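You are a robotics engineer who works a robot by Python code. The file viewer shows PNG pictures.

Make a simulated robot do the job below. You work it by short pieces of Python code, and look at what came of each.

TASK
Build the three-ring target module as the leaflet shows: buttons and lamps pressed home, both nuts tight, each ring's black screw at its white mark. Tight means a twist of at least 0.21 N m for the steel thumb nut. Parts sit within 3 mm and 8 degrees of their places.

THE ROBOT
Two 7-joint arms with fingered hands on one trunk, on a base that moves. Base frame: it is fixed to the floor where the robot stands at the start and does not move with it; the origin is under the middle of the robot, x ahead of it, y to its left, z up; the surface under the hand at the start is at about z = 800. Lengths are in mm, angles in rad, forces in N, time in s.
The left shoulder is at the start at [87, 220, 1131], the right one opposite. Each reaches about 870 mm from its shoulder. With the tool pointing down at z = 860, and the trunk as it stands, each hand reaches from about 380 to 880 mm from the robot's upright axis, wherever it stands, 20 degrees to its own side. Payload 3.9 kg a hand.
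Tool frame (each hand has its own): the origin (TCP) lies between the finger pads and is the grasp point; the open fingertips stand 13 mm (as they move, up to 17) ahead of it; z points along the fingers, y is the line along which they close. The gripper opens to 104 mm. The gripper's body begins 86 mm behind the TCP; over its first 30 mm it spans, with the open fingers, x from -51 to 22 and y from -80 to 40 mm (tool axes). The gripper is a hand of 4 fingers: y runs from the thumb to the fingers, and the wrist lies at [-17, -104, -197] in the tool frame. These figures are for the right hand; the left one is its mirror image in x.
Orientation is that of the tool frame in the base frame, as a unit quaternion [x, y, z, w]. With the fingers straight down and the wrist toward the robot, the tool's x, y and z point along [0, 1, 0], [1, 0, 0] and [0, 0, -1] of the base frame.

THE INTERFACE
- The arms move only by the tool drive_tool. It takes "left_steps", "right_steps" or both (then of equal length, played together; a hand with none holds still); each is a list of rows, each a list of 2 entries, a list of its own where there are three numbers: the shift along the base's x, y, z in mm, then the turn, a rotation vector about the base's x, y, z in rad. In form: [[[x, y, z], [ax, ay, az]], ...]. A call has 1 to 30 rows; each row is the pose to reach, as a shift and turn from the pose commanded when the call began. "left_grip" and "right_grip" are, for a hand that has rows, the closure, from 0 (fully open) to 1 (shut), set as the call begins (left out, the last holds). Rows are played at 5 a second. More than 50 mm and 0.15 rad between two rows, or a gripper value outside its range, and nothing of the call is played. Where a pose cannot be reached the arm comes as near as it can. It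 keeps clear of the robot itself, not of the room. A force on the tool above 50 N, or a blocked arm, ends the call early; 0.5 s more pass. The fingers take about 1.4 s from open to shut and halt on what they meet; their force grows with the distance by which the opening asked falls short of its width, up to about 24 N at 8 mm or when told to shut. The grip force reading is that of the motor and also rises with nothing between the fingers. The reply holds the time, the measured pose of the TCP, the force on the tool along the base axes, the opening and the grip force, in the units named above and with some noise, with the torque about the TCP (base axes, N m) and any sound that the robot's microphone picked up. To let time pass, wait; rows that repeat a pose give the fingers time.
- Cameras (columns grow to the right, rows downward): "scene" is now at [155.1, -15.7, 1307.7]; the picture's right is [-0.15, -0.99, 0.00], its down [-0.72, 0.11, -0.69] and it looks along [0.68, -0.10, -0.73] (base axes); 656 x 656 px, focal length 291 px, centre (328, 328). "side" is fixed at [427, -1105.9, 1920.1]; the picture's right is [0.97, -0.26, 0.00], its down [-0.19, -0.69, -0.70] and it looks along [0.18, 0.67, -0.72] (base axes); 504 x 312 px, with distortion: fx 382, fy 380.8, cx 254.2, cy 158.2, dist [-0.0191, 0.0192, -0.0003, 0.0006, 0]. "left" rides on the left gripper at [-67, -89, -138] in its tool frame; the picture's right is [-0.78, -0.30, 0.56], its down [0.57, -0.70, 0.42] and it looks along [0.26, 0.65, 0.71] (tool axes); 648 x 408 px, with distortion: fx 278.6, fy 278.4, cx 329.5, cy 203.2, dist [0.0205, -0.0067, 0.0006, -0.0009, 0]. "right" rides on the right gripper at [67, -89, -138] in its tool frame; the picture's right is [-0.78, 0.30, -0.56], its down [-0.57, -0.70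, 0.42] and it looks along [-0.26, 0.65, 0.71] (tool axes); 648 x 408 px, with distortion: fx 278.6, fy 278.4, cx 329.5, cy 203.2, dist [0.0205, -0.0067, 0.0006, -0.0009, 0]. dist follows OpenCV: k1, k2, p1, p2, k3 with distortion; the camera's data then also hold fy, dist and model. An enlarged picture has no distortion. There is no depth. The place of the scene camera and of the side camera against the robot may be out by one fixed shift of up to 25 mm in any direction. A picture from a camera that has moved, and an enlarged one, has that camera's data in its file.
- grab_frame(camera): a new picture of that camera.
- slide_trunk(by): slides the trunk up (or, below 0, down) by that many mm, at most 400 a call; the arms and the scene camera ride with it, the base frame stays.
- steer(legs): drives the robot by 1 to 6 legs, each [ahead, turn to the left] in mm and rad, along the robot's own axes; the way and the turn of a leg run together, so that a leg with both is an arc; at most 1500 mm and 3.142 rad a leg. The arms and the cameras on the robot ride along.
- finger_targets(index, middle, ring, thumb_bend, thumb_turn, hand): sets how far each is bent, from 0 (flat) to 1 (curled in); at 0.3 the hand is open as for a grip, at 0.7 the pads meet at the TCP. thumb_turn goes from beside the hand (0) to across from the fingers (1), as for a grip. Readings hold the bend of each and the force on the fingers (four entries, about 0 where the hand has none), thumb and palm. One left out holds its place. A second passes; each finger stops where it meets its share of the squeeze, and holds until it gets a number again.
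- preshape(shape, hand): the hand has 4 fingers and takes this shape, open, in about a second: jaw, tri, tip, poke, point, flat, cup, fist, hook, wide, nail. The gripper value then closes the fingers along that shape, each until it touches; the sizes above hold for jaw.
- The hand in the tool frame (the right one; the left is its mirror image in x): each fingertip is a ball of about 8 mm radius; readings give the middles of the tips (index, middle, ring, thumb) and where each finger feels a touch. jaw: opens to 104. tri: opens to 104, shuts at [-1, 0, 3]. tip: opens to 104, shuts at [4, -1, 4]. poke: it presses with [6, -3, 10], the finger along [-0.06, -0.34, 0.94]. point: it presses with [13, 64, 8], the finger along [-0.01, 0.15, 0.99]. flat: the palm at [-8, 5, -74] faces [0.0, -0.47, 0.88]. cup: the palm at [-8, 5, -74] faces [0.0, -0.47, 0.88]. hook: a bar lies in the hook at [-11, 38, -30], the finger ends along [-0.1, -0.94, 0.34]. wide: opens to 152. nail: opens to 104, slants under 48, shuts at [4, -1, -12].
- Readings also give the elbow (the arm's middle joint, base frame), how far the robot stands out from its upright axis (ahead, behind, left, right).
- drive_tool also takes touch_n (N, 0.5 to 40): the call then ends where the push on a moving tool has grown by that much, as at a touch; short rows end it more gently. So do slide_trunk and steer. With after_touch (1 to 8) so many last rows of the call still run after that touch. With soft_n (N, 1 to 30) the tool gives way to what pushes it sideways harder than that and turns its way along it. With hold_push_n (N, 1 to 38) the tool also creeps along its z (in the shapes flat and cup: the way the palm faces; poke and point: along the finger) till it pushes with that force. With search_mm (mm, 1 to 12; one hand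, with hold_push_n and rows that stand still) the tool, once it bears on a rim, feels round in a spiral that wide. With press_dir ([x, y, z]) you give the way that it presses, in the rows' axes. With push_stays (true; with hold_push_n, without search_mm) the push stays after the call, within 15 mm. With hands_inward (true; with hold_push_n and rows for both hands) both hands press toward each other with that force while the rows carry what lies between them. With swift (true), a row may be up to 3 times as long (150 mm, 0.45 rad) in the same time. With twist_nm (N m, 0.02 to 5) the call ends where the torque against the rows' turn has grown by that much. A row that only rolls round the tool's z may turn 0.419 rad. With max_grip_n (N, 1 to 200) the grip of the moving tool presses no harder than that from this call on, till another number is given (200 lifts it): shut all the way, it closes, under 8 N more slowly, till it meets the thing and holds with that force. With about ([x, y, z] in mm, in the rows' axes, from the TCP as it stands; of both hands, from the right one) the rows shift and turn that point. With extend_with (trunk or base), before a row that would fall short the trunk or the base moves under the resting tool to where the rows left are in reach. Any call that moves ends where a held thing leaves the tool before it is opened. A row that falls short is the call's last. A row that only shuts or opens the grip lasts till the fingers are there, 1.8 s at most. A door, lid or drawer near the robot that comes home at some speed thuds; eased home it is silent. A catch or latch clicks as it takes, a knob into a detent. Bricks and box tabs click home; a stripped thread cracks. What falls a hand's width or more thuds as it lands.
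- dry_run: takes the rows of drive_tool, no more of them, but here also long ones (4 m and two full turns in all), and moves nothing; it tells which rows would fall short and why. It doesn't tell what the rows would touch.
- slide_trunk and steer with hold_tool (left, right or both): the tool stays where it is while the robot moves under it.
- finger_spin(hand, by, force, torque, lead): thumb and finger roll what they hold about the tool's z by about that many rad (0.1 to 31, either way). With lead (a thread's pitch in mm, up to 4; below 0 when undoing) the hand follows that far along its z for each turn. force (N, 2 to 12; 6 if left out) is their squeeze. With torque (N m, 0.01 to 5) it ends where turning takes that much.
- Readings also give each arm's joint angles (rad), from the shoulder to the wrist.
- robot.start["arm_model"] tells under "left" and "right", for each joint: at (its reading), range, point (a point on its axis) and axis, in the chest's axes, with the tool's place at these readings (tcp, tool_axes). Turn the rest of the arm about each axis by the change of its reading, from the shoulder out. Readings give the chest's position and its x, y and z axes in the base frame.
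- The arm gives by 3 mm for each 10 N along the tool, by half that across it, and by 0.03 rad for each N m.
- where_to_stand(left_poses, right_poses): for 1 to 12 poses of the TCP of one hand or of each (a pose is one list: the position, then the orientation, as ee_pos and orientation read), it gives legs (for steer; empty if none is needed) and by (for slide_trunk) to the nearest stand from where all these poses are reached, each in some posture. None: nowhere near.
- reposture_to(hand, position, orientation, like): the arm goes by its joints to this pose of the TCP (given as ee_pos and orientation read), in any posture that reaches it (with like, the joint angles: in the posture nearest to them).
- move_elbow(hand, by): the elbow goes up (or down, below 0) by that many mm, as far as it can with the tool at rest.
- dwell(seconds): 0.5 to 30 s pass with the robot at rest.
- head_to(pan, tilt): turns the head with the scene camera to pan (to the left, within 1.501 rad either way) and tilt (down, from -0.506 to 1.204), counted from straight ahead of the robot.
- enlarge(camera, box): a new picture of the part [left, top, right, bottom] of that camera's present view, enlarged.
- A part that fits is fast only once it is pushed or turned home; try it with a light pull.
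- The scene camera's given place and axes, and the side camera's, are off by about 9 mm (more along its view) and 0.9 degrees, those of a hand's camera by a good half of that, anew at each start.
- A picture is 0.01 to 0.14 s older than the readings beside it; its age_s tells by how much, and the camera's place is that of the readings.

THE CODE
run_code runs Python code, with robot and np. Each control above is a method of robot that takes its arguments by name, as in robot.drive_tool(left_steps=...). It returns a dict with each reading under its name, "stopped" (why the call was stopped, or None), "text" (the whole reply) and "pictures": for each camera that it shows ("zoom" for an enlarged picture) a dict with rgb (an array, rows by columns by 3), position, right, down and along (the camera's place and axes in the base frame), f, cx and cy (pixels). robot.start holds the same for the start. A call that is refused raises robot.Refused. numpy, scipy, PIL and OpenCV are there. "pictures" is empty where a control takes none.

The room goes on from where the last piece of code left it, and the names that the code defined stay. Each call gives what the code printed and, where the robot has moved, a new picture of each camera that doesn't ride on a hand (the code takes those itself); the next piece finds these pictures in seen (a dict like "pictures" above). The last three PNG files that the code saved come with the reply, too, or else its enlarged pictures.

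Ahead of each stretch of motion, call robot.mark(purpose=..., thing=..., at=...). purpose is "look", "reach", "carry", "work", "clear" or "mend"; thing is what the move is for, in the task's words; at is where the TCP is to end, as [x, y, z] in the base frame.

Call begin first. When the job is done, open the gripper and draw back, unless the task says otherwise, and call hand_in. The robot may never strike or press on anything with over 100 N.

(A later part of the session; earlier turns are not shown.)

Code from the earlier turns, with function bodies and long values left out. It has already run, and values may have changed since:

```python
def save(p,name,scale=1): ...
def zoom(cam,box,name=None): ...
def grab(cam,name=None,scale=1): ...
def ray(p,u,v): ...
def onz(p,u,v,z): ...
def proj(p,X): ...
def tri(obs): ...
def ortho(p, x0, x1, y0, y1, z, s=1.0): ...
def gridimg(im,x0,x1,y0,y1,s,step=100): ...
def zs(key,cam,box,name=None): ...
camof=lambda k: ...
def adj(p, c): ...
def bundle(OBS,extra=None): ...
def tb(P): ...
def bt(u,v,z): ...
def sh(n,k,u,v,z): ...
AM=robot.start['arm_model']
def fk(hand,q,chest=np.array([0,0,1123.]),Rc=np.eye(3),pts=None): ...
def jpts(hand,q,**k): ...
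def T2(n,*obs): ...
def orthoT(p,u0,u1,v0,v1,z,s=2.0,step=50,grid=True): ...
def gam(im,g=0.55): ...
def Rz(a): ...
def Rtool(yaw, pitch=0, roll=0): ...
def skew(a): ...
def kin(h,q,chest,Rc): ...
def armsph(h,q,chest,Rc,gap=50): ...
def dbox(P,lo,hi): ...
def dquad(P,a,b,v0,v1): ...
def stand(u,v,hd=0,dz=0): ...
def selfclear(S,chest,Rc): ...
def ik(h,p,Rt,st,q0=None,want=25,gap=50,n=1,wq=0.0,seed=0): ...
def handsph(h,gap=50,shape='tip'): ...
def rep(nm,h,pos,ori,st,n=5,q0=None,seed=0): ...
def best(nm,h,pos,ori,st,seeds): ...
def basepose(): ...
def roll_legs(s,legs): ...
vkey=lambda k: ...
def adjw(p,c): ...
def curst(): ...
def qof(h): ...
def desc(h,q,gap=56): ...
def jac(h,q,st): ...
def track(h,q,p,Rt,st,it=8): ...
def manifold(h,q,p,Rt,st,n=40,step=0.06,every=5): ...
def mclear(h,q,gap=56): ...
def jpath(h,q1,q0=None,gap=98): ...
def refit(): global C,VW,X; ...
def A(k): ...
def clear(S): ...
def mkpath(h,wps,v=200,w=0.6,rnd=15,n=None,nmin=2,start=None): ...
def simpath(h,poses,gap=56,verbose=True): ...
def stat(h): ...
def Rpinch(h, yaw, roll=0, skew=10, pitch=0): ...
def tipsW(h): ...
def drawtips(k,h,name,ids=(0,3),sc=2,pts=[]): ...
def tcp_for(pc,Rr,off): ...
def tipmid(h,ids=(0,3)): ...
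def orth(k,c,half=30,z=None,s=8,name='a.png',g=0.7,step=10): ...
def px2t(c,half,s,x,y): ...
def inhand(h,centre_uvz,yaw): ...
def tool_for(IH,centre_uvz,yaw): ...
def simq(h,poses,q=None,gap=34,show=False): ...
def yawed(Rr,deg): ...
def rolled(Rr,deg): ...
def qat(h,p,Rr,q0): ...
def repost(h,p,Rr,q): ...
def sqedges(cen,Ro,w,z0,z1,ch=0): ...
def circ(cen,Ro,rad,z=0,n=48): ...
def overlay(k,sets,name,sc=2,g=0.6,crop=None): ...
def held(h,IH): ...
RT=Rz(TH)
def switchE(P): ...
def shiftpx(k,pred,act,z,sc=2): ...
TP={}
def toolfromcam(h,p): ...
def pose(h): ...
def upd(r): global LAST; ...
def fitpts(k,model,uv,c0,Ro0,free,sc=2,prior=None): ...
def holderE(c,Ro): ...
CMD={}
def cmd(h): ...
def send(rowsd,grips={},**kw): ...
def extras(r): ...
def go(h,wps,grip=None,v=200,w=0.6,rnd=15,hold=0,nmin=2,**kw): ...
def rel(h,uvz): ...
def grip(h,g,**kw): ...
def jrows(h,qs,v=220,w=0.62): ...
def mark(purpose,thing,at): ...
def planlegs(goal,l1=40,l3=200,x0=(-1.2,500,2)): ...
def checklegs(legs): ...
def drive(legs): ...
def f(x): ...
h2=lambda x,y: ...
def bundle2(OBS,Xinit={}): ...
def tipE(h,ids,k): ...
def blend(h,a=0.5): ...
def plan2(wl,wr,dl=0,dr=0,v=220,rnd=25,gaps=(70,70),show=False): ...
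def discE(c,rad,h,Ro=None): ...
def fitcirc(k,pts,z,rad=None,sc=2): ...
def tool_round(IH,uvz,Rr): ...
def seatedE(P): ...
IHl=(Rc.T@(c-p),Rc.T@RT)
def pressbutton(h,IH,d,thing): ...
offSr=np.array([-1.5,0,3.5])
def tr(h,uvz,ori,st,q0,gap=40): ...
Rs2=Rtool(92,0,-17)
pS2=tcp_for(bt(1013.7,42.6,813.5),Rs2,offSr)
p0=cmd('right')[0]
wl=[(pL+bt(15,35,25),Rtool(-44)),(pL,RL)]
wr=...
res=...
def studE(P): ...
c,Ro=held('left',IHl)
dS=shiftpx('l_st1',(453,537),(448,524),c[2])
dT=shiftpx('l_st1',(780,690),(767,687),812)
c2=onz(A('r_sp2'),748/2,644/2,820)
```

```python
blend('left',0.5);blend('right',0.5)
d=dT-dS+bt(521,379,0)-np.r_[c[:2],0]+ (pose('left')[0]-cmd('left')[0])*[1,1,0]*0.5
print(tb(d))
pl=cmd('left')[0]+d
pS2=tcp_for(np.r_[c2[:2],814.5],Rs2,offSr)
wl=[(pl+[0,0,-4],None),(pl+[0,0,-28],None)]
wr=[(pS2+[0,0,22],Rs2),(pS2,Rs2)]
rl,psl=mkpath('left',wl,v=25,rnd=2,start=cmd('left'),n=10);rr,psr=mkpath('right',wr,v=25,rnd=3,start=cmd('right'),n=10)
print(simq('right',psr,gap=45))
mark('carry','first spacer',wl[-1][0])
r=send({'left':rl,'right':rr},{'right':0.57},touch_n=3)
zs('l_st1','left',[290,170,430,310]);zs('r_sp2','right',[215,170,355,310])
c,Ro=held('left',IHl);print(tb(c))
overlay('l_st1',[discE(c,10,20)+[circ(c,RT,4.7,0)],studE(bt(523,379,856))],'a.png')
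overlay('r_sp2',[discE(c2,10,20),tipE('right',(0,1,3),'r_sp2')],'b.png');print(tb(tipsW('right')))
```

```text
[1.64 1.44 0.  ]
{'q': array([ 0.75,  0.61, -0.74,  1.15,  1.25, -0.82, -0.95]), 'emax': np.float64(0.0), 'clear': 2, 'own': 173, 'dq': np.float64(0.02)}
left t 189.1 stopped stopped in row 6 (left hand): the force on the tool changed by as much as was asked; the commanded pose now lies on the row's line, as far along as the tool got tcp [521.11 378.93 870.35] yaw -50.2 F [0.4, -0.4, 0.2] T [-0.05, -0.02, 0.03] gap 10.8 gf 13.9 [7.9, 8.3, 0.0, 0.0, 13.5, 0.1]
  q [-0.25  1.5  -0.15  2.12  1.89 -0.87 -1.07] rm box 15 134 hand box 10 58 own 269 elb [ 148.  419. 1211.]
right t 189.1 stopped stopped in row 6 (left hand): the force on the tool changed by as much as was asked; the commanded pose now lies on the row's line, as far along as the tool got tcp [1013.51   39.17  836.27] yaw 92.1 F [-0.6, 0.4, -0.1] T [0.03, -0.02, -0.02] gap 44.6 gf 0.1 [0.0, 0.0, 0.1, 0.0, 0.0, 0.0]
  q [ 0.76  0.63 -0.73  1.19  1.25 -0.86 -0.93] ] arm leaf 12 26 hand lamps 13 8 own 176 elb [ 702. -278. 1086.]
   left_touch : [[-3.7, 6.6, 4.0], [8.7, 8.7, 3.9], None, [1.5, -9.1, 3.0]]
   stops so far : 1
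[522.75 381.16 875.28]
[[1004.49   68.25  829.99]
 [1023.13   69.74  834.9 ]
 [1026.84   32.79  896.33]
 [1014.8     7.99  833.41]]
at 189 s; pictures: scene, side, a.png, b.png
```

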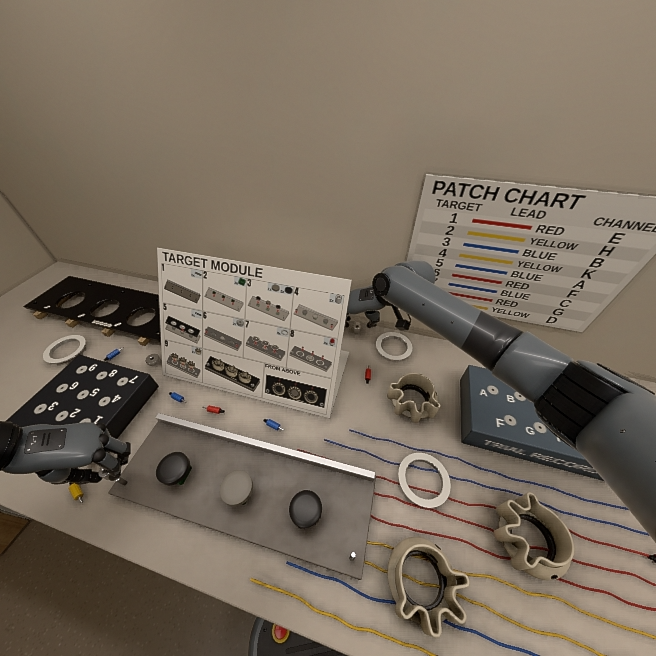

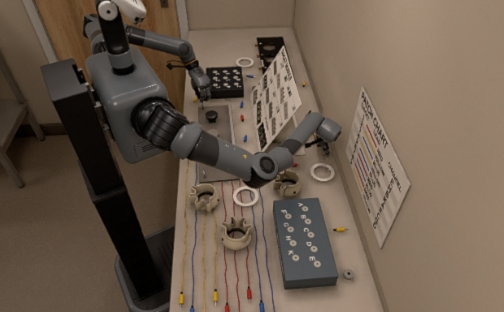

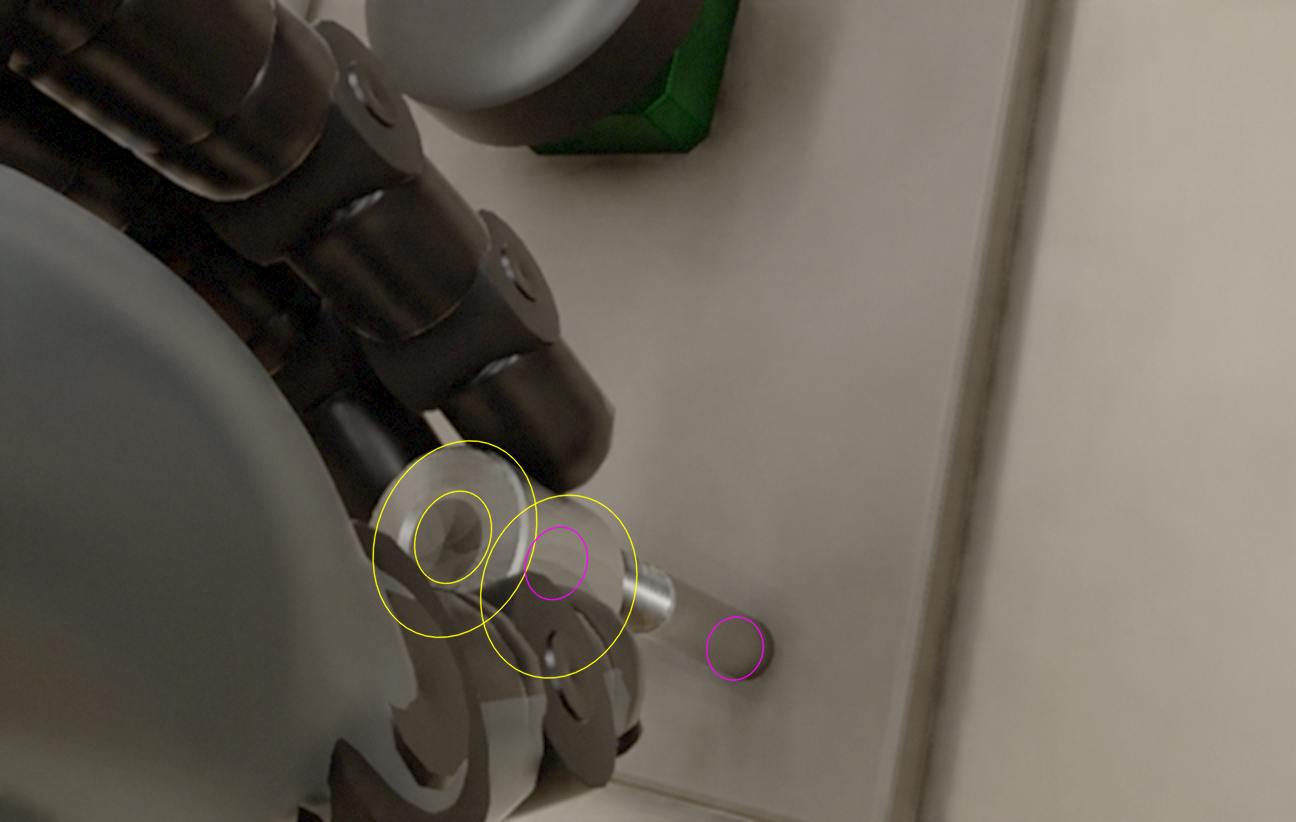

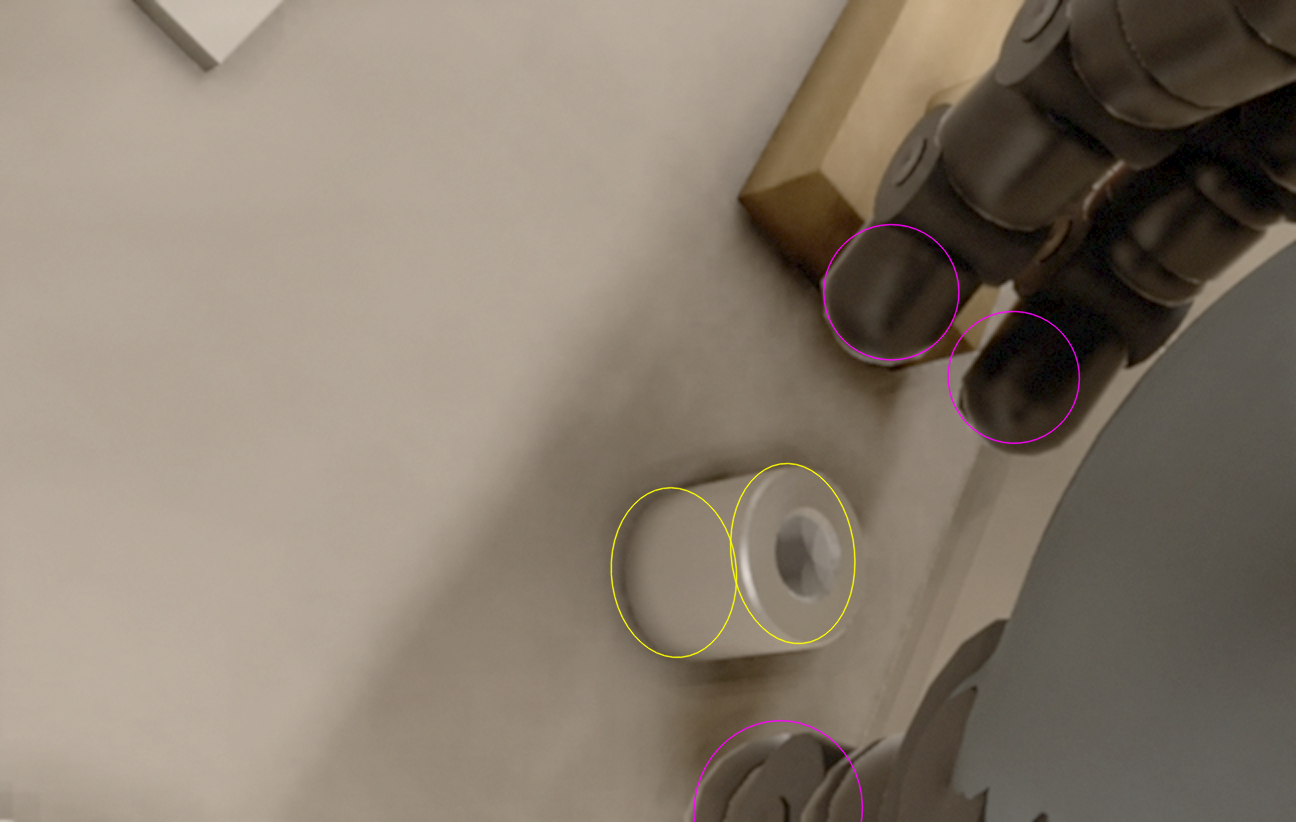

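```python
dS=shiftpx('l_st1',(453,537),(446,531),c[2]);dT=shiftpx('l_st1',(735,648),(745,650),812)
d=(bt(523,379,0)+dT)-(np.r_[c[:2],0]+dS);print(tb(dS),tb(dT),tb(d))
c2b=onz(A('r_sp2'),807/2,553/2,820);print(tb(c2b));c2=(c2+c2b)/2
pS2=tcp_for(np.r_[c2[:2],814.5],Rs2,offSr)
pl=cmd('left')[0]+d*0.9
wl=[(pl+[0,0,1],None),(pl+[0,0,-20],None)]
wr=[(pS2+[0,0,14],Rs2),(pS2,Rs2)]
rl,psl=mkpath('left',wl,v=25,rnd=0,start=cmd('left'),n=9);rr,psr=mkpath('right',wr,v=25,rnd=3,start=cmd('right'),n=9)
r=send({'left':rl,'right':rr},touch_n=3)
zs('l_st1','left',[290,170,430,310]);zs('r_sp2','right',[215,170,355,310])
c,Ro=held('left',IHl);print(tb(c))
overlay('l_st1',[discE(c,10,20)+[circ(c,RT,4.7,0)],studE(bt(521.5,379,856))],'a.png')
overlay('r_sp2',[discE(c2,10,20),tipE('right',(0,1,3),'r_sp2')],'b.png');print(tb(tipsW('right')))
```

```text
[ 1.07 -0.47  0.  ] [-1.45 -0.    0.  ] [-2.26 -1.69  0.  ]
[1016.38   40.58  820.  ]
left t 191.2 stopped None tcp [519.48 377.3  851.83] yaw -50.2 F [-0.8, -3.1, 0.5] T [0.01, -0.01, -0.04] gap 11.3 gf 13.7 [9.3, 8.5, 0.1, 0.0, 12.5, 0.0]
  q [-0.22  1.46 -0.22  2.09  1.84 -0.86 -1.08] rm box 15 116 hand box 10 52 own 268 elb [ 149.  418. 1196.]
  off cmd [ 0.41 -0.1   1.48] [-0.03 -0.03 -0.04]
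right t 191.2 stopped None tcp [1014.09   39.9   817.03] yaw 92.1 F [-0.1, 0.1, 0.1] T [0.0, -0.01, -0.02] gap 44.6 gf 0.1 [0.1, 0.0, 0.1, 0.0, 0.0, 0.0]
  q [ 0.75  0.6  -0.74  1.14  1.25 -0.82 -0.96] ] arm leaf 12 29 hand lamps 13 -5 own 172 elb [ 698. -272. 1081.]
  off cmd [ 1.06 -0.06 -0.38] [ 0.01 -0.27  0.07]
   left_touch : [[-4.2, 7.6, 3.2], [8.6, 10.6, 4.3], None, [1.1, -7.6, 2.6]]
   stops so far : 1
[521.12 379.54 856.75]
[[1005.16   69.    810.72]
 [1023.75   70.47  815.78]
 [1026.94   33.41  877.18]
 [1015.38    8.73  814.12]]
at 191 s; pictures: scene, side, a.png, b.png
```

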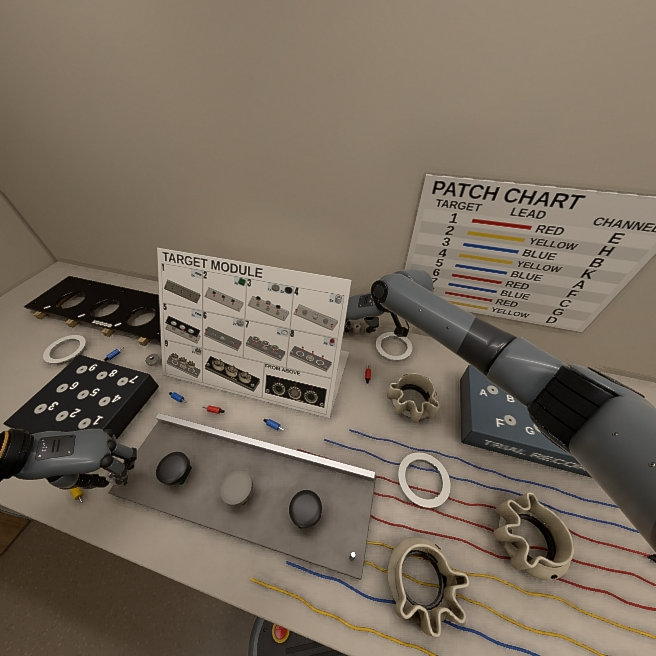

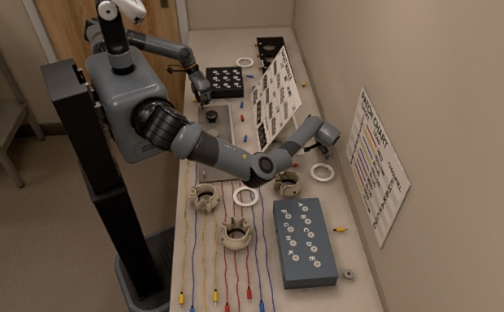

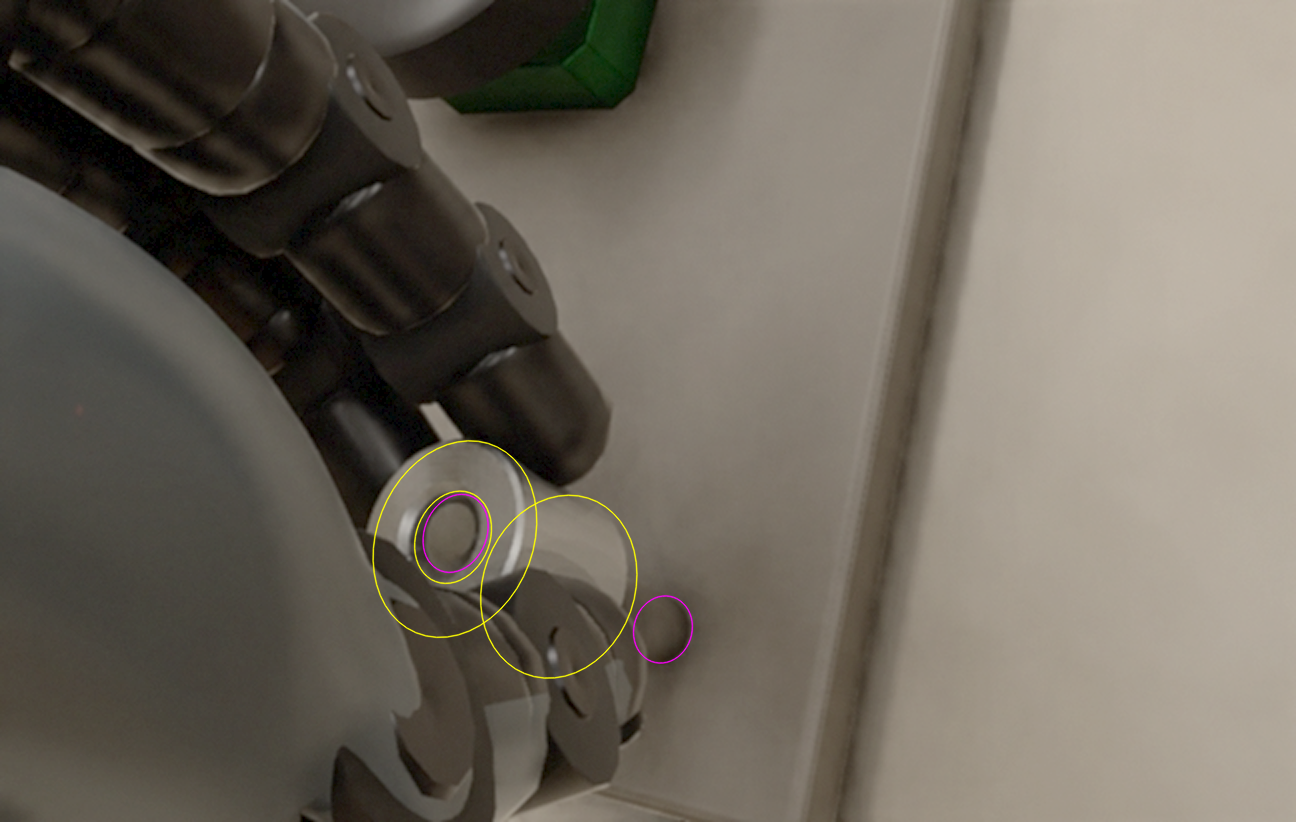

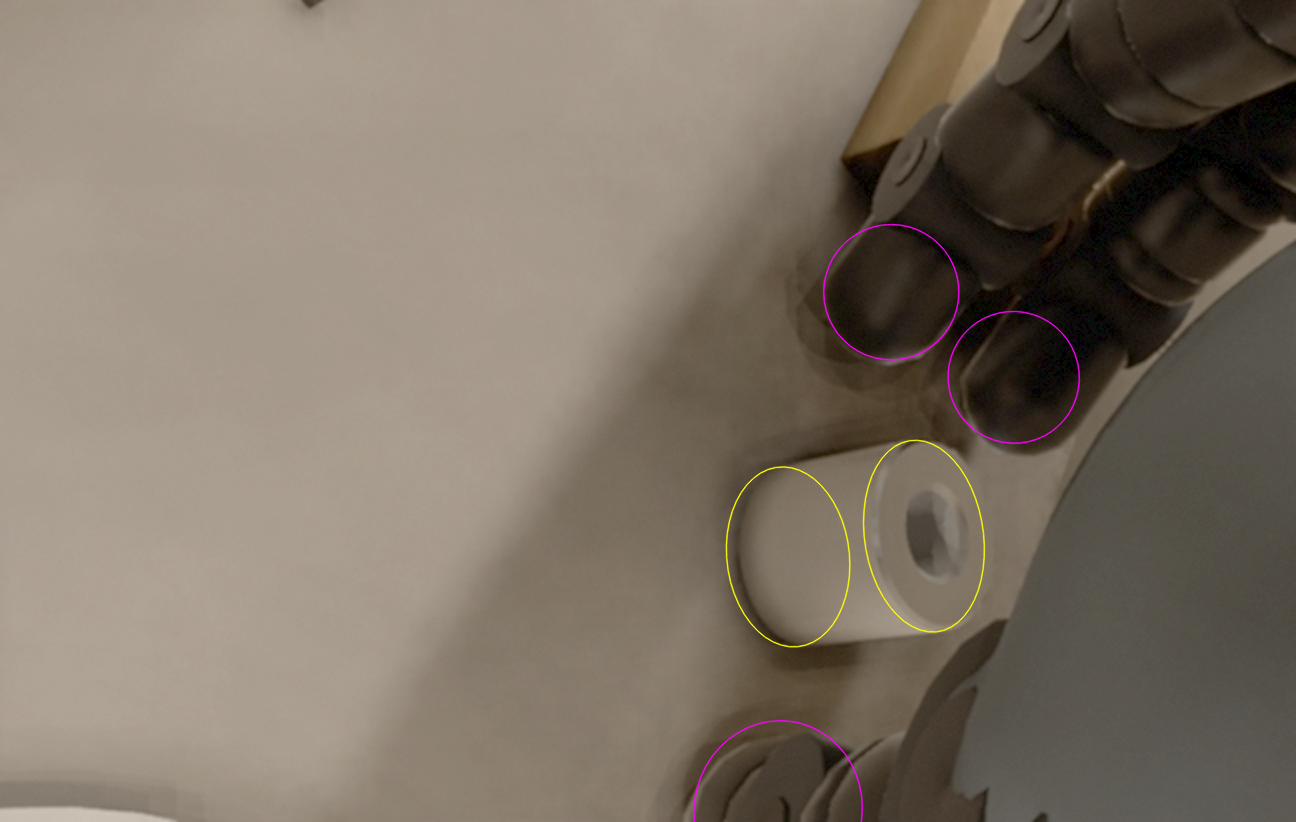

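```python
pl=cmd('left')[0]
rl,psl=mkpath('left',[(pl+[0,-0.7,-5],None),(pl+[0,-0.7,-24],None)],v=25,rnd=0,start=cmd('left'),n=8)
mark('carry','first spacer',pl+[0,-0.7,-24])
r=send({'left':rl,'right':[[[0.5,0,0],[0,0,0]]]*8},{'right':1},touch_n=4,max_grip_n=14)
zs('l_st1','left',[290,170,430,310]);zs('r_sp2','right',[215,170,355,310])
c,Ro=held('left',IHl);print(tb(c))
overlay('l_st1',[discE(c,10,20)+[circ(c,RT,4.7,0)],studE(bt(521.5,379,856))],'a.png')
overlay('r_sp2',[discE(c2,10,20),tipE('right',(0,1,3),'r_sp2')],'b.png');print(tb(tipsW('right')))
```

```text
left t 193.3 stopped None tcp [520.44 378.66 826.81] yaw -50.2 F [1.0, -2.5, 0.0] T [0.03, -0.02, -0.02] gap 11.3 gf 13.5 [8.4, 8.9, 0.0, 0.1, 11.6, 0.0]
  q [-0.19  1.4  -0.29  2.05  1.78 -0.86 -1.1 ] rm box 15 92 hand box 9 49 own 265 elb [ 152.  415. 1177.]
  off cmd [1.26 1.95 0.46] [-0.14 -0.09 -0.01]
right t 193.3 stopped None tcp [1012.18   40.13  816.35] yaw 92.1 F [0.1, 0.2, 0.1] T [0.05, 0.0, 0.02] gap 12.1 gf 9.5 [5.0, 4.2, 0.1, 0.0, 8.3, 0.0]
  q [ 0.75  0.6  -0.74  1.14  1.25 -0.82 -0.97] ] arm leaf 12 29 hand lamps 13 -5 own 172 elb [ 699. -272. 1081.]
  off cmd [-1.35  0.09 -1.06] [-0.   -0.19  0.14]
   left_touch : [[-3.9, 7.7, 4.2], [8.6, 8.7, 4.4], None, [1.1, -8.8, 3.7]]
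   right_touch : [[4.4, 8.3, 4.4], [-8.1, 10.0, 1.6], None, [-1.0, -9.0, 2.9]]
   stops so far : 1
[522.07 380.9  831.73]
[[1004.99   50.87  809.86]
 [1023.55   54.46  816.79]
 [1024.51   34.16  879.75]
 [1013.46   26.27  813.86]]
at 193 s; pictures: scene, side, a.png, b.png
```

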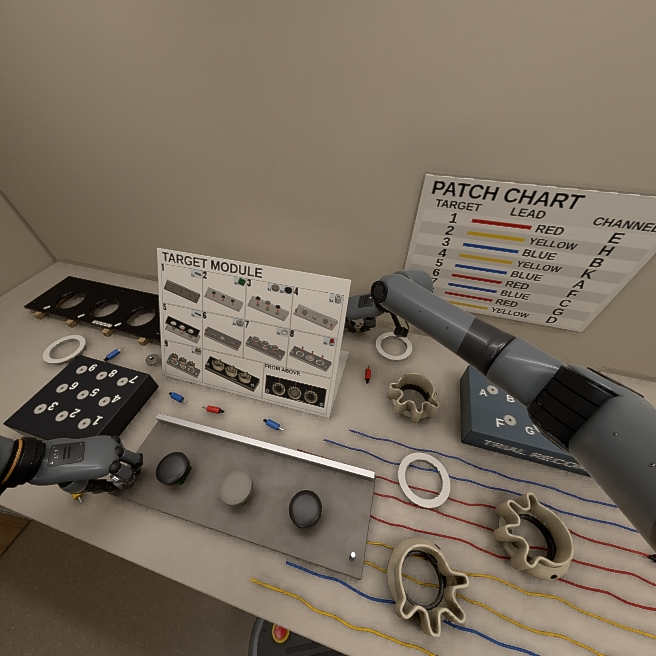

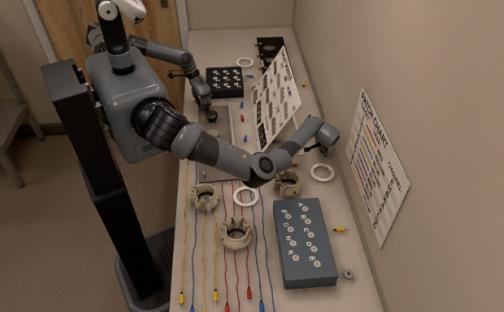

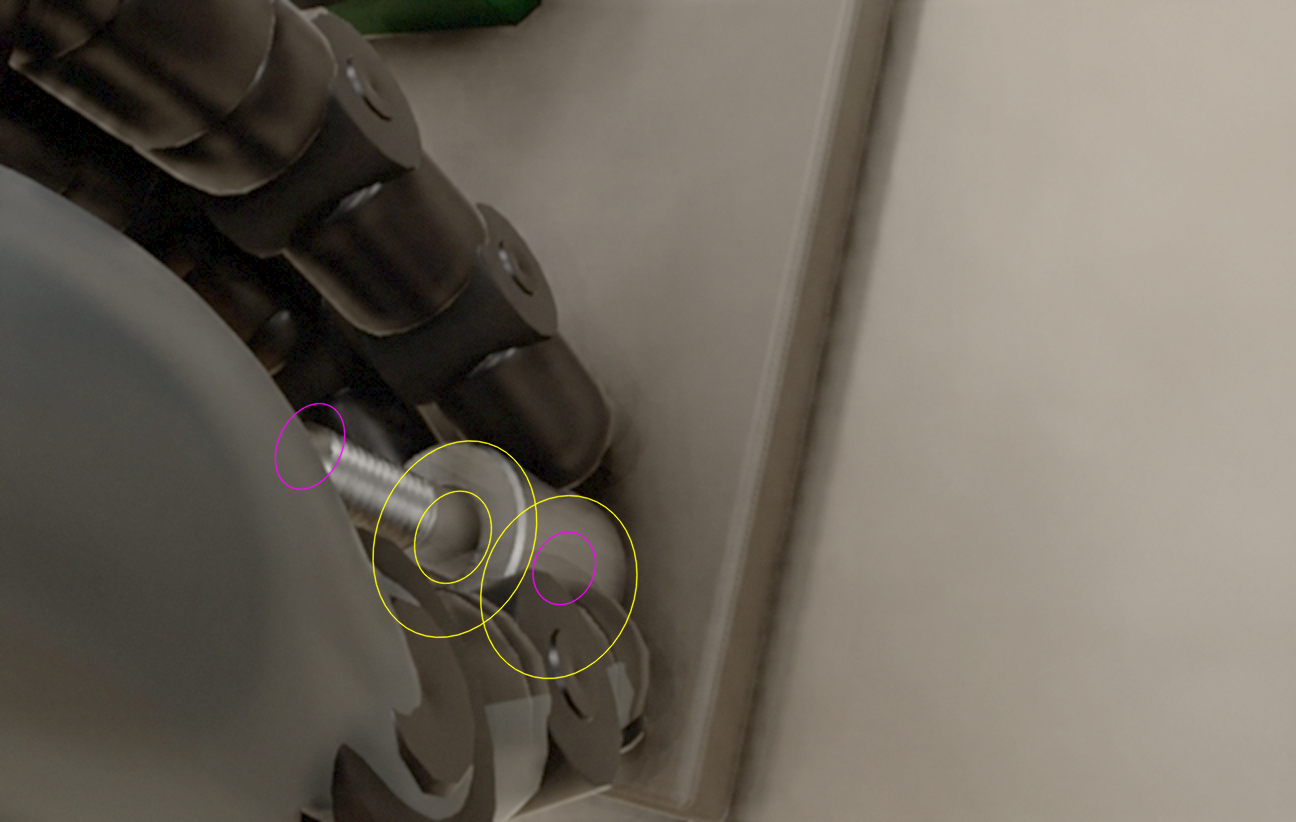

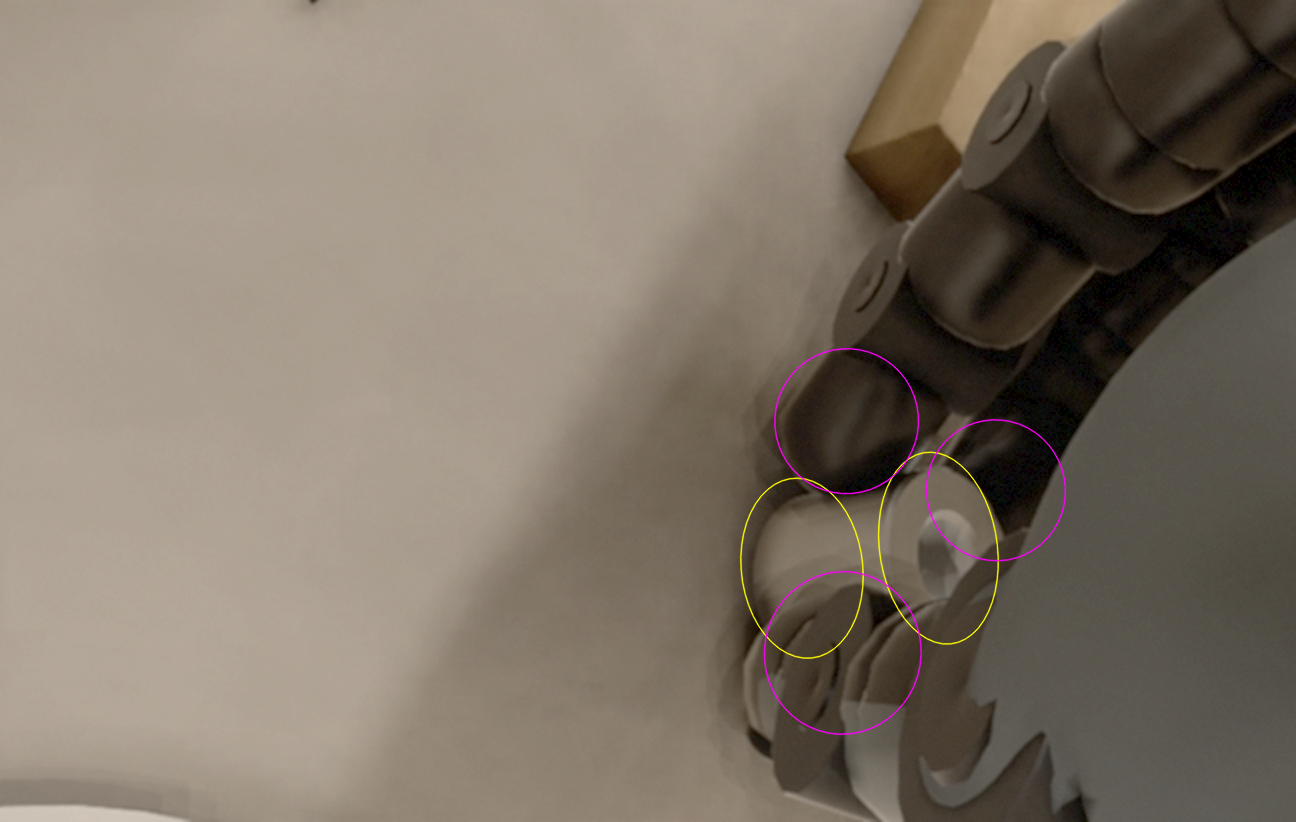

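```python
c2t=onz(A('r_sp2'),947/2,556/2,820);IHr=inhand('right',tb(c2t),0);print(tb(c2t),IHr[0])
lo,hi=np.array(AM['left']['range']).T
def simst(h,poses,q,st,gap=55,skip=()):
    emax=0;cmin=(1e9,);omin=1e9;dq=0;mm=9
    for p_,R_ in poses:
        q1,e=track(h,q,p_,R_,st,4);dq=max(dq,np.abs(q1-q).max());q=q1;emax=max(emax,e)
        S,J,_,_=armsph(h,q,*st,gap);D=clear(S);D['table'][16:]=1e3
        for k in D:
            if k not in skip and D[k].min()<cmin[0]: cmin=(round(D[k].min()),k,int(D[k].argmin()))
        omin=min(omin,selfclear(S[2:],*st).min());mm=min(mm,np.minimum(q-lo,hi-q).min())
    return dict(q=q,emax=round(float(emax),1),clear=cmin,own=round(omin),dq=round(float(dq),2),marg=round(float(mm),2))
R00=Rtool(0)
pick=bt(959,760,826);place=bt(627,167,852)
carry=[(pick+[0,0,110],None),(bt(700,700,960),None),(bt(630,450,960),None),(bt(627,167,920),None),(place,None)]
rows,ps=mkpath('left',carry,v=150,rnd=30,start=(pick,R00))
for stn in [(286,556,-34),(280,480,-25),(270,420,-15),(270,380,0),(250,500,-40)]:
    st=stand(*stn,115);print(stn)
    q0,e=track('left',np.array([0.5,0.6,-0.6,1.5,0.8,-0.8,0.2]),pick,R00,st,30)
    for q in manifold('left',q0,pick,R00,st,n=40,every=8):
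        print('  ',q,simst('left',ps,q,st,skip=('plate','rail')))
```

```text
: 0.0}
   [ 0.42  1.64 -1.26  1.71  0.4  -0.4   1.66] {'q': array([ 1.2 ,  0.13, -1.65,  1.63,  0.64, -1.71,  2.3 ]), 'emax': 748.7, 'clear': (44, 'wall', 28), 'own': 40, 'dq': 1.78, 'marg': 0.0}
   [ 0.16  1.58 -0.92  1.71  0.49 -0.46  1.47] {'q': array([ 1.02,  0.1 , -1.53,  1.59,  0.44, -1.79,  2.15]), 'emax': 754.0, 'clear': (44, 'wall', 28), 'own': 56, 'dq': 1.5, 'marg': 0.0}
   [-0.05  1.46 -0.6   1.71  0.56 -0.56  1.25] {'q': array([ 1.07,  0.12, -1.57,  1.61,  0.51, -1.77,  2.2 ]), 'emax': 755.8, 'clear': (44, 'wall', 28), 'own': -160, 'dq': 2.89, 'marg': 0.0}
   [-0.17  1.25 -0.31  1.71  0.59 -0.7   0.99] {'q': array([ 0.27, -0.3 , -0.99,  1.37, -0.59, -1.7 ,  1.45]), 'emax': 228.3, 'clear': (-5, 'box', 29), 'own': -40, 'dq': 0.26, 'marg': 0.0}
   [-0.19  0.98 -0.08  1.7   0.54 -0.86  0.72] {'q': array([ 0.19, -0.37, -0.93,  1.35, -0.71, -1.64,  1.38]), 'emax': 221.9, 'clear': (-1, 'box', 29), 'own': -60, 'dq': 0.21, 'marg': 0.0}
   [-0.14  0.7   0.12  1.68  0.45 -1.01  0.45] {'q': array([ 0.15, -0.4 , -0.91,  1.34, -0.76, -1.61,  1.35]), 'emax': 186.0, 'clear': (-10, 'box', 28), 'own': -73, 'dq': 0.17, 'marg': 0.0}
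   [-0.03  0.42  0.33  1.67  0.31 -1.13  0.18] {'q': array([ 0.15, -0.4 , -0.91,  1.34, -0.76, -1.61,  1.35]), 'emax': 149.3, 'clear': (-24, 'box', 29), 'own': -98, 'dq': 0.17, 'marg': 0.0}
   [ 0.12  0.19  0.55  1.64  0.15 -1.2  -0.08] {'q': array([ 0.15, -0.4 , -0.91,  1.34, -0.76, -1.61,  1.35]), 'emax': 123.2, 'clear': (0, 'box', 29), 'own': -118, 'dq': 0.21, 'marg': 0.0}
   [ 0.32  0.01  0.81  1.62 -0.01 -1.23 -0.32] {'q': array([ 0.15, -0.4 , -0.91,  1.34, -0.76, -1.61,  1.35]), 'emax': 121.0, 'clear': (1, 'box', 29), 'own': -118, 'dq': 0.26, 'marg': 0.0}
(270, 420, -15)
   [ 1.1   1.46 -1.97  1.49  0.44 -0.22  1.7 ] {'q': array([ 1.68,  0.06, -1.96,  1.78,  0.98, -1.38,  2.54]), 'emax': 669.1, 'clear': (44, 'wall', 28), 'own': 51, 'dq': 1.13, 'marg': 0.0}
   [ 0.9   1.47 -1.68  1.52  0.6  -0.3   1.43] {'q': array([ 1.51,  0.11, -1.87,  1.76,  0.84, -1.51,  2.45]), 'emax': 745.1, 'clear': (44, 'wall', 28), 'own': 53, 'dq': 1.67, 'marg': 0.0}
   [ 0.66  1.45 -1.35  1.53  0.71 -0.4   1.22] {'q': array([ 0.68,  0.02, -1.39,  1.62,  0.02, -1.81,  1.79]), 'emax': 793.3, 'clear': (44, 'wall', 28), 'own': -95, 'dq': 2.39, 'marg': 0.0}
   [ 0.43  1.38 -1.    1.53  0.76 -0.5   1.02] {'q': array([-0.02, -0.4 , -0.99,  1.43, -0.84, -1.52,  1.19]), 'emax': 818.4, 'clear': (44, 'wall', 28), 'own': -100, 'dq': 2.41, 'marg': 0.0}
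   [ 0.24  1.25 -0.66  1.52  0.76 -0.63  0.82] {'q': array([ 0.36, -0.14, -1.2 ,  1.53, -0.37, -1.74,  1.49]), 'emax': 819.3, 'clear': (-8, 'box', 12), 'own': -7, 'dq': 1.74, 'marg': 0.0}
   [ 0.13  1.04 -0.35  1.5   0.7  -0.79  0.6 ] {'q': array([ 0.35, -0.15, -1.19,  1.52, -0.39, -1.74,  1.47]), 'emax': 162.3, 'clear': (20, 'box', 29), 'own': -11, 'dq': 0.22, 'marg': 0.0}
   [ 0.11  0.79 -0.08  1.48  0.58 -0.94  0.36] {'q': array([ 0.12, -0.3 , -1.06,  1.46, -0.68, -1.61,  1.29]), 'emax': 127.6, 'clear': (8, 'box', 29), 'own': -56, 'dq': 0.16, 'marg': 0.0}
   [ 0.16  0.53  0.16  1.46  0.42 -1.06  0.12] {'q': array([-0.02, -0.39, -0.99,  1.44, -0.83, -1.53,  1.2 ]), 'emax': 100.6, 'clear': (17, 'box', 29), 'own': -71, 'dq': 0.15, 'marg': 0.0}
   [ 0.27  0.29  0.42  1.43  0.23 -1.15 -0.11] {'q': array([-0.02, -0.4 , -0.99,  1.43, -0.84, -1.52,  1.19]), 'emax': 75.1, 'clear': (41, 'box', 29), 'own': -98, 'dq': 0.16, 'marg': 0.0}
   [ 0.43  0.1   0.69  1.4   0.04 -1.18 -0.35] {'q': array([-0.02, -0.4 , -0.99,  1.43, -0.84, -1.52,  1.19]), 'emax': 65.8, 'clear': (44, 'wall', 28), 'own': -105, 'dq': 0.21, 'marg': 0.0}
   [ 0.63 -0.02  0.99  1.37 -0.14 -1.18 -0.56] {'q': array([-0.02, -0.4 , -0.99,  1.43, -0.84, -1.52,  1.19]), 'emax': 65.8, 'clear': (44, 'wall', 28), 'own': -105, 'dq': 0.26, 'marg': 0.0}
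(270, 380, 0)
   [ 1.34  1.05 -2.18  1.25  0.87 -0.14  1.37] {'q': array([ 1.64, -0.07, -1.92,  1.73,  0.87, -1.37,  2.4 ]), 'emax': 132.3, 'clear': (44, 'wall', 28), 'own': 43, 'dq': 0.16, 'marg': 0.0}
   [ 1.2   1.09 -1.9   1.27  1.   -0.27  1.07] {'q': array([ 1.35, -0.02, -1.79,  1.7 ,  0.64, -1.56,  2.21]), 'emax': 144.1, 'clear': (44, 'wall', 28), 'own': 36, 'dq': 0.17, 'marg': 0.0}
   [ 1.01  1.1  -1.55  1.28  1.01 -0.42  0.86] {'q': array([ 1.03, -0.02, -1.65,  1.65,  0.36, -1.69,  1.97]), 'emax': 144.4, 'clear': (44, 'wall', 28), 'own': 29, 'dq': 0.18, 'marg': 0.0}
   [ 0.8   1.04 -1.18  1.26  0.96 -0.56  0.68] {'q': array([ 0.77, -0.06, -1.53,  1.6 ,  0.1 , -1.73,  1.76]), 'emax': 128.7, 'clear': (44, 'wall', 28), 'own': 25, 'dq': 0.2, 'marg': 0.0}
   [ 0.63  0.93 -0.83  1.24  0.85 -0.7   0.5 ] {'q': array([-1.15,  2.57,  1.08,  2.51,  0.69, -1.53,  2.92]), 'emax': 536.2, 'clear': (44, 'wall', 28), 'own': 95, 'dq': 0.33, 'marg': 0.0}
   [ 0.52  0.75 -0.5   1.21  0.71 -0.84  0.32] {'q': array([ 0.43, -0.17, -1.36,  1.52, -0.28, -1.69,  1.46]), 'emax': 67.9, 'clear': (44, 'wall', 28), 'own': -6, 'dq': 0.13, 'marg': 0.0}
   [ 0.49  0.53 -0.19  1.17  0.53 -0.96  0.12] {'q': array([ 0.19, -0.27, -1.26,  1.47, -0.53, -1.6 ,  1.27]), 'emax': 39.7, 'clear': (44, 'wall', 28), 'own': -53, 'dq': 0.13, 'marg': 0.0}
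   [ 0.52  0.32  0.11  1.13  0.32 -1.04 -0.09] {'q': array([-0.04, -0.39, -1.17,  1.42, -0.77, -1.47,  1.11]), 'emax': 16.4, 'clear': (44, 'wall', 28), 'own': -72, 'dq': 0.13, 'marg': 0.0}
   [ 0.61  0.13  0.42  1.1   0.1  -1.07 -0.29] {'q': array([-0.09, -0.4 , -1.15,  1.41, -0.82, -1.45,  1.09]), 'emax': 46.9, 'clear': (44, 'wall', 28), 'own': -89, 'dq': 0.16, 'marg': 0.0}
   [ 0.74 -0.01  0.74  1.06 -0.11 -1.07 -0.48] {'q': array([-0.09, -0.4 , -1.15,  1.41, -0.82, -1.45,  1.09]), 'emax': 46.9, 'clear': (44, 'wall', 28), 'own': -89, 'dq': 0.17, 'marg': 0.0}
   [ 0.91 -0.09  1.09  1.02 -0.32 -1.03 -0.66] {'q': array([-0.09, -0.4 , -1.15,  1.41, -0.82, -1.45,  1.09]), 'emax': 93.4, 'clear': (44, 'wall', 28), 'own': -89, 'dq': 0.2, 'marg': 0.0}
(250, 500, -40)
   [ 0.35  1.85 -1.49  1.54 -0.39 -0.14  2.71] {'q': array([ 1.45,  0.43, -1.86,  1.81,  0.92, -1.53,  2.56]), 'emax': 667.2, 'clear': (44, 'wall', 28), 'own': 92, 'dq': 1.08, 'marg': 0.0}
   [ 0.05  1.84 -1.18  1.56 -0.25 -0.16  2.55] {'q': array([ 1.41,  0.44, -1.83,  1.8 ,  0.89, -1.56,  2.54]), 'emax': 698.4, 'clear': (44, 'wall', 28), 'own': 92, 'dq': 1.53, 'marg': 0.0}
   [-0.22  1.82 -0.87  1.58 -0.09 -0.18  2.36] {'q': array([ 1.36,  0.45, -1.79,  1.8 ,  0.86, -1.59,  2.51]), 'emax': 698.4, 'clear': (38, 'leaf', 28), 'own': 106, 'dq': 1.2, 'marg': 0.0}
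   [-0.45  1.77 -0.6   1.6   0.1  -0.23  2.12] {'q': array([ 1.36,  0.45, -1.79,  1.8 ,  0.86, -1.59,  2.51]), 'emax': 698.4, 'clear': (38, 'leaf', 28), 'own': 106, 'dq': 1.21, 'marg': 0.0}
   [-0.61  1.68 -0.36  1.63  0.31 -0.29  1.82] {'q': array([ 0.11, -0.38, -0.6 ,  1.45, -0.88, -1.58,  1.28]), 'emax': 209.1, 'clear': (-26, 'box', 29), 'own': -69, 'dq': 0.78, 'marg': 0.0}
   [-0.67  1.53 -0.16  1.66  0.5  -0.4   1.48] {'q': array([ 0.11, -0.38, -0.6 ,  1.45, -0.88, -1.58,  1.28]), 'emax': 209.1, 'clear': (-26, 'box', 29), 'own': -69, 'dq': 0.28, 'marg': 0.0}
   [-0.64  1.31  0.01  1.68  0.6  -0.56  1.14] {'q': array([ 0.11, -0.38, -0.6 ,  1.45, -0.88, -1.58,  1.28]), 'emax': 209.1, 'clear': (-26, 'box', 29), 'own': -69, 'dq': 0.18, 'marg': 0.0}
   [-0.56  1.05  0.17  1.69  0.61 -0.73  0.83] {'q': array([ 0.11, -0.38, -0.6 ,  1.45, -0.88, -1.58,  1.28]), 'emax': 208.9, 'clear': (-26, 'box', 29), 'own': -69, 'dq': 0.18, 'marg': 0.0}
   [-0.43  0.78  0.33  1.69  0.55 -0.91  0.54] {'q': array([ 0.11, -0.38, -0.6 ,  1.45, -0.88, -1.58,  1.28]), 'emax': 210.9, 'clear': (-28, 'box', 28), 'own': -75, 'dq': 0.18, 'marg': 0.0}
   [-0.27  0.53  0.51  1.68  0.43 -1.05  0.28] {'q': array([ 0.11, -0.38, -0.6 ,  1.45, -0.88, -1.58,  1.28]), 'emax': 205.8, 'clear': (-43, 'box', 29), 'own': -97, 'dq': 0.2, 'marg': 0.0}
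   [-0.08  0.32  0.72  1.66  0.29 -1.16  0.01] {'q': array([ 0.11, -0.38, -0.6 ,  1.45, -0.88, -1.58,  1.28]), 'emax': 168.2, 'clear': (-38, 'box', 29), 'own': -98, 'dq': 0.24, 'marg': 0.0}
at 193 s; pictures: none, as the robot has not moved
```

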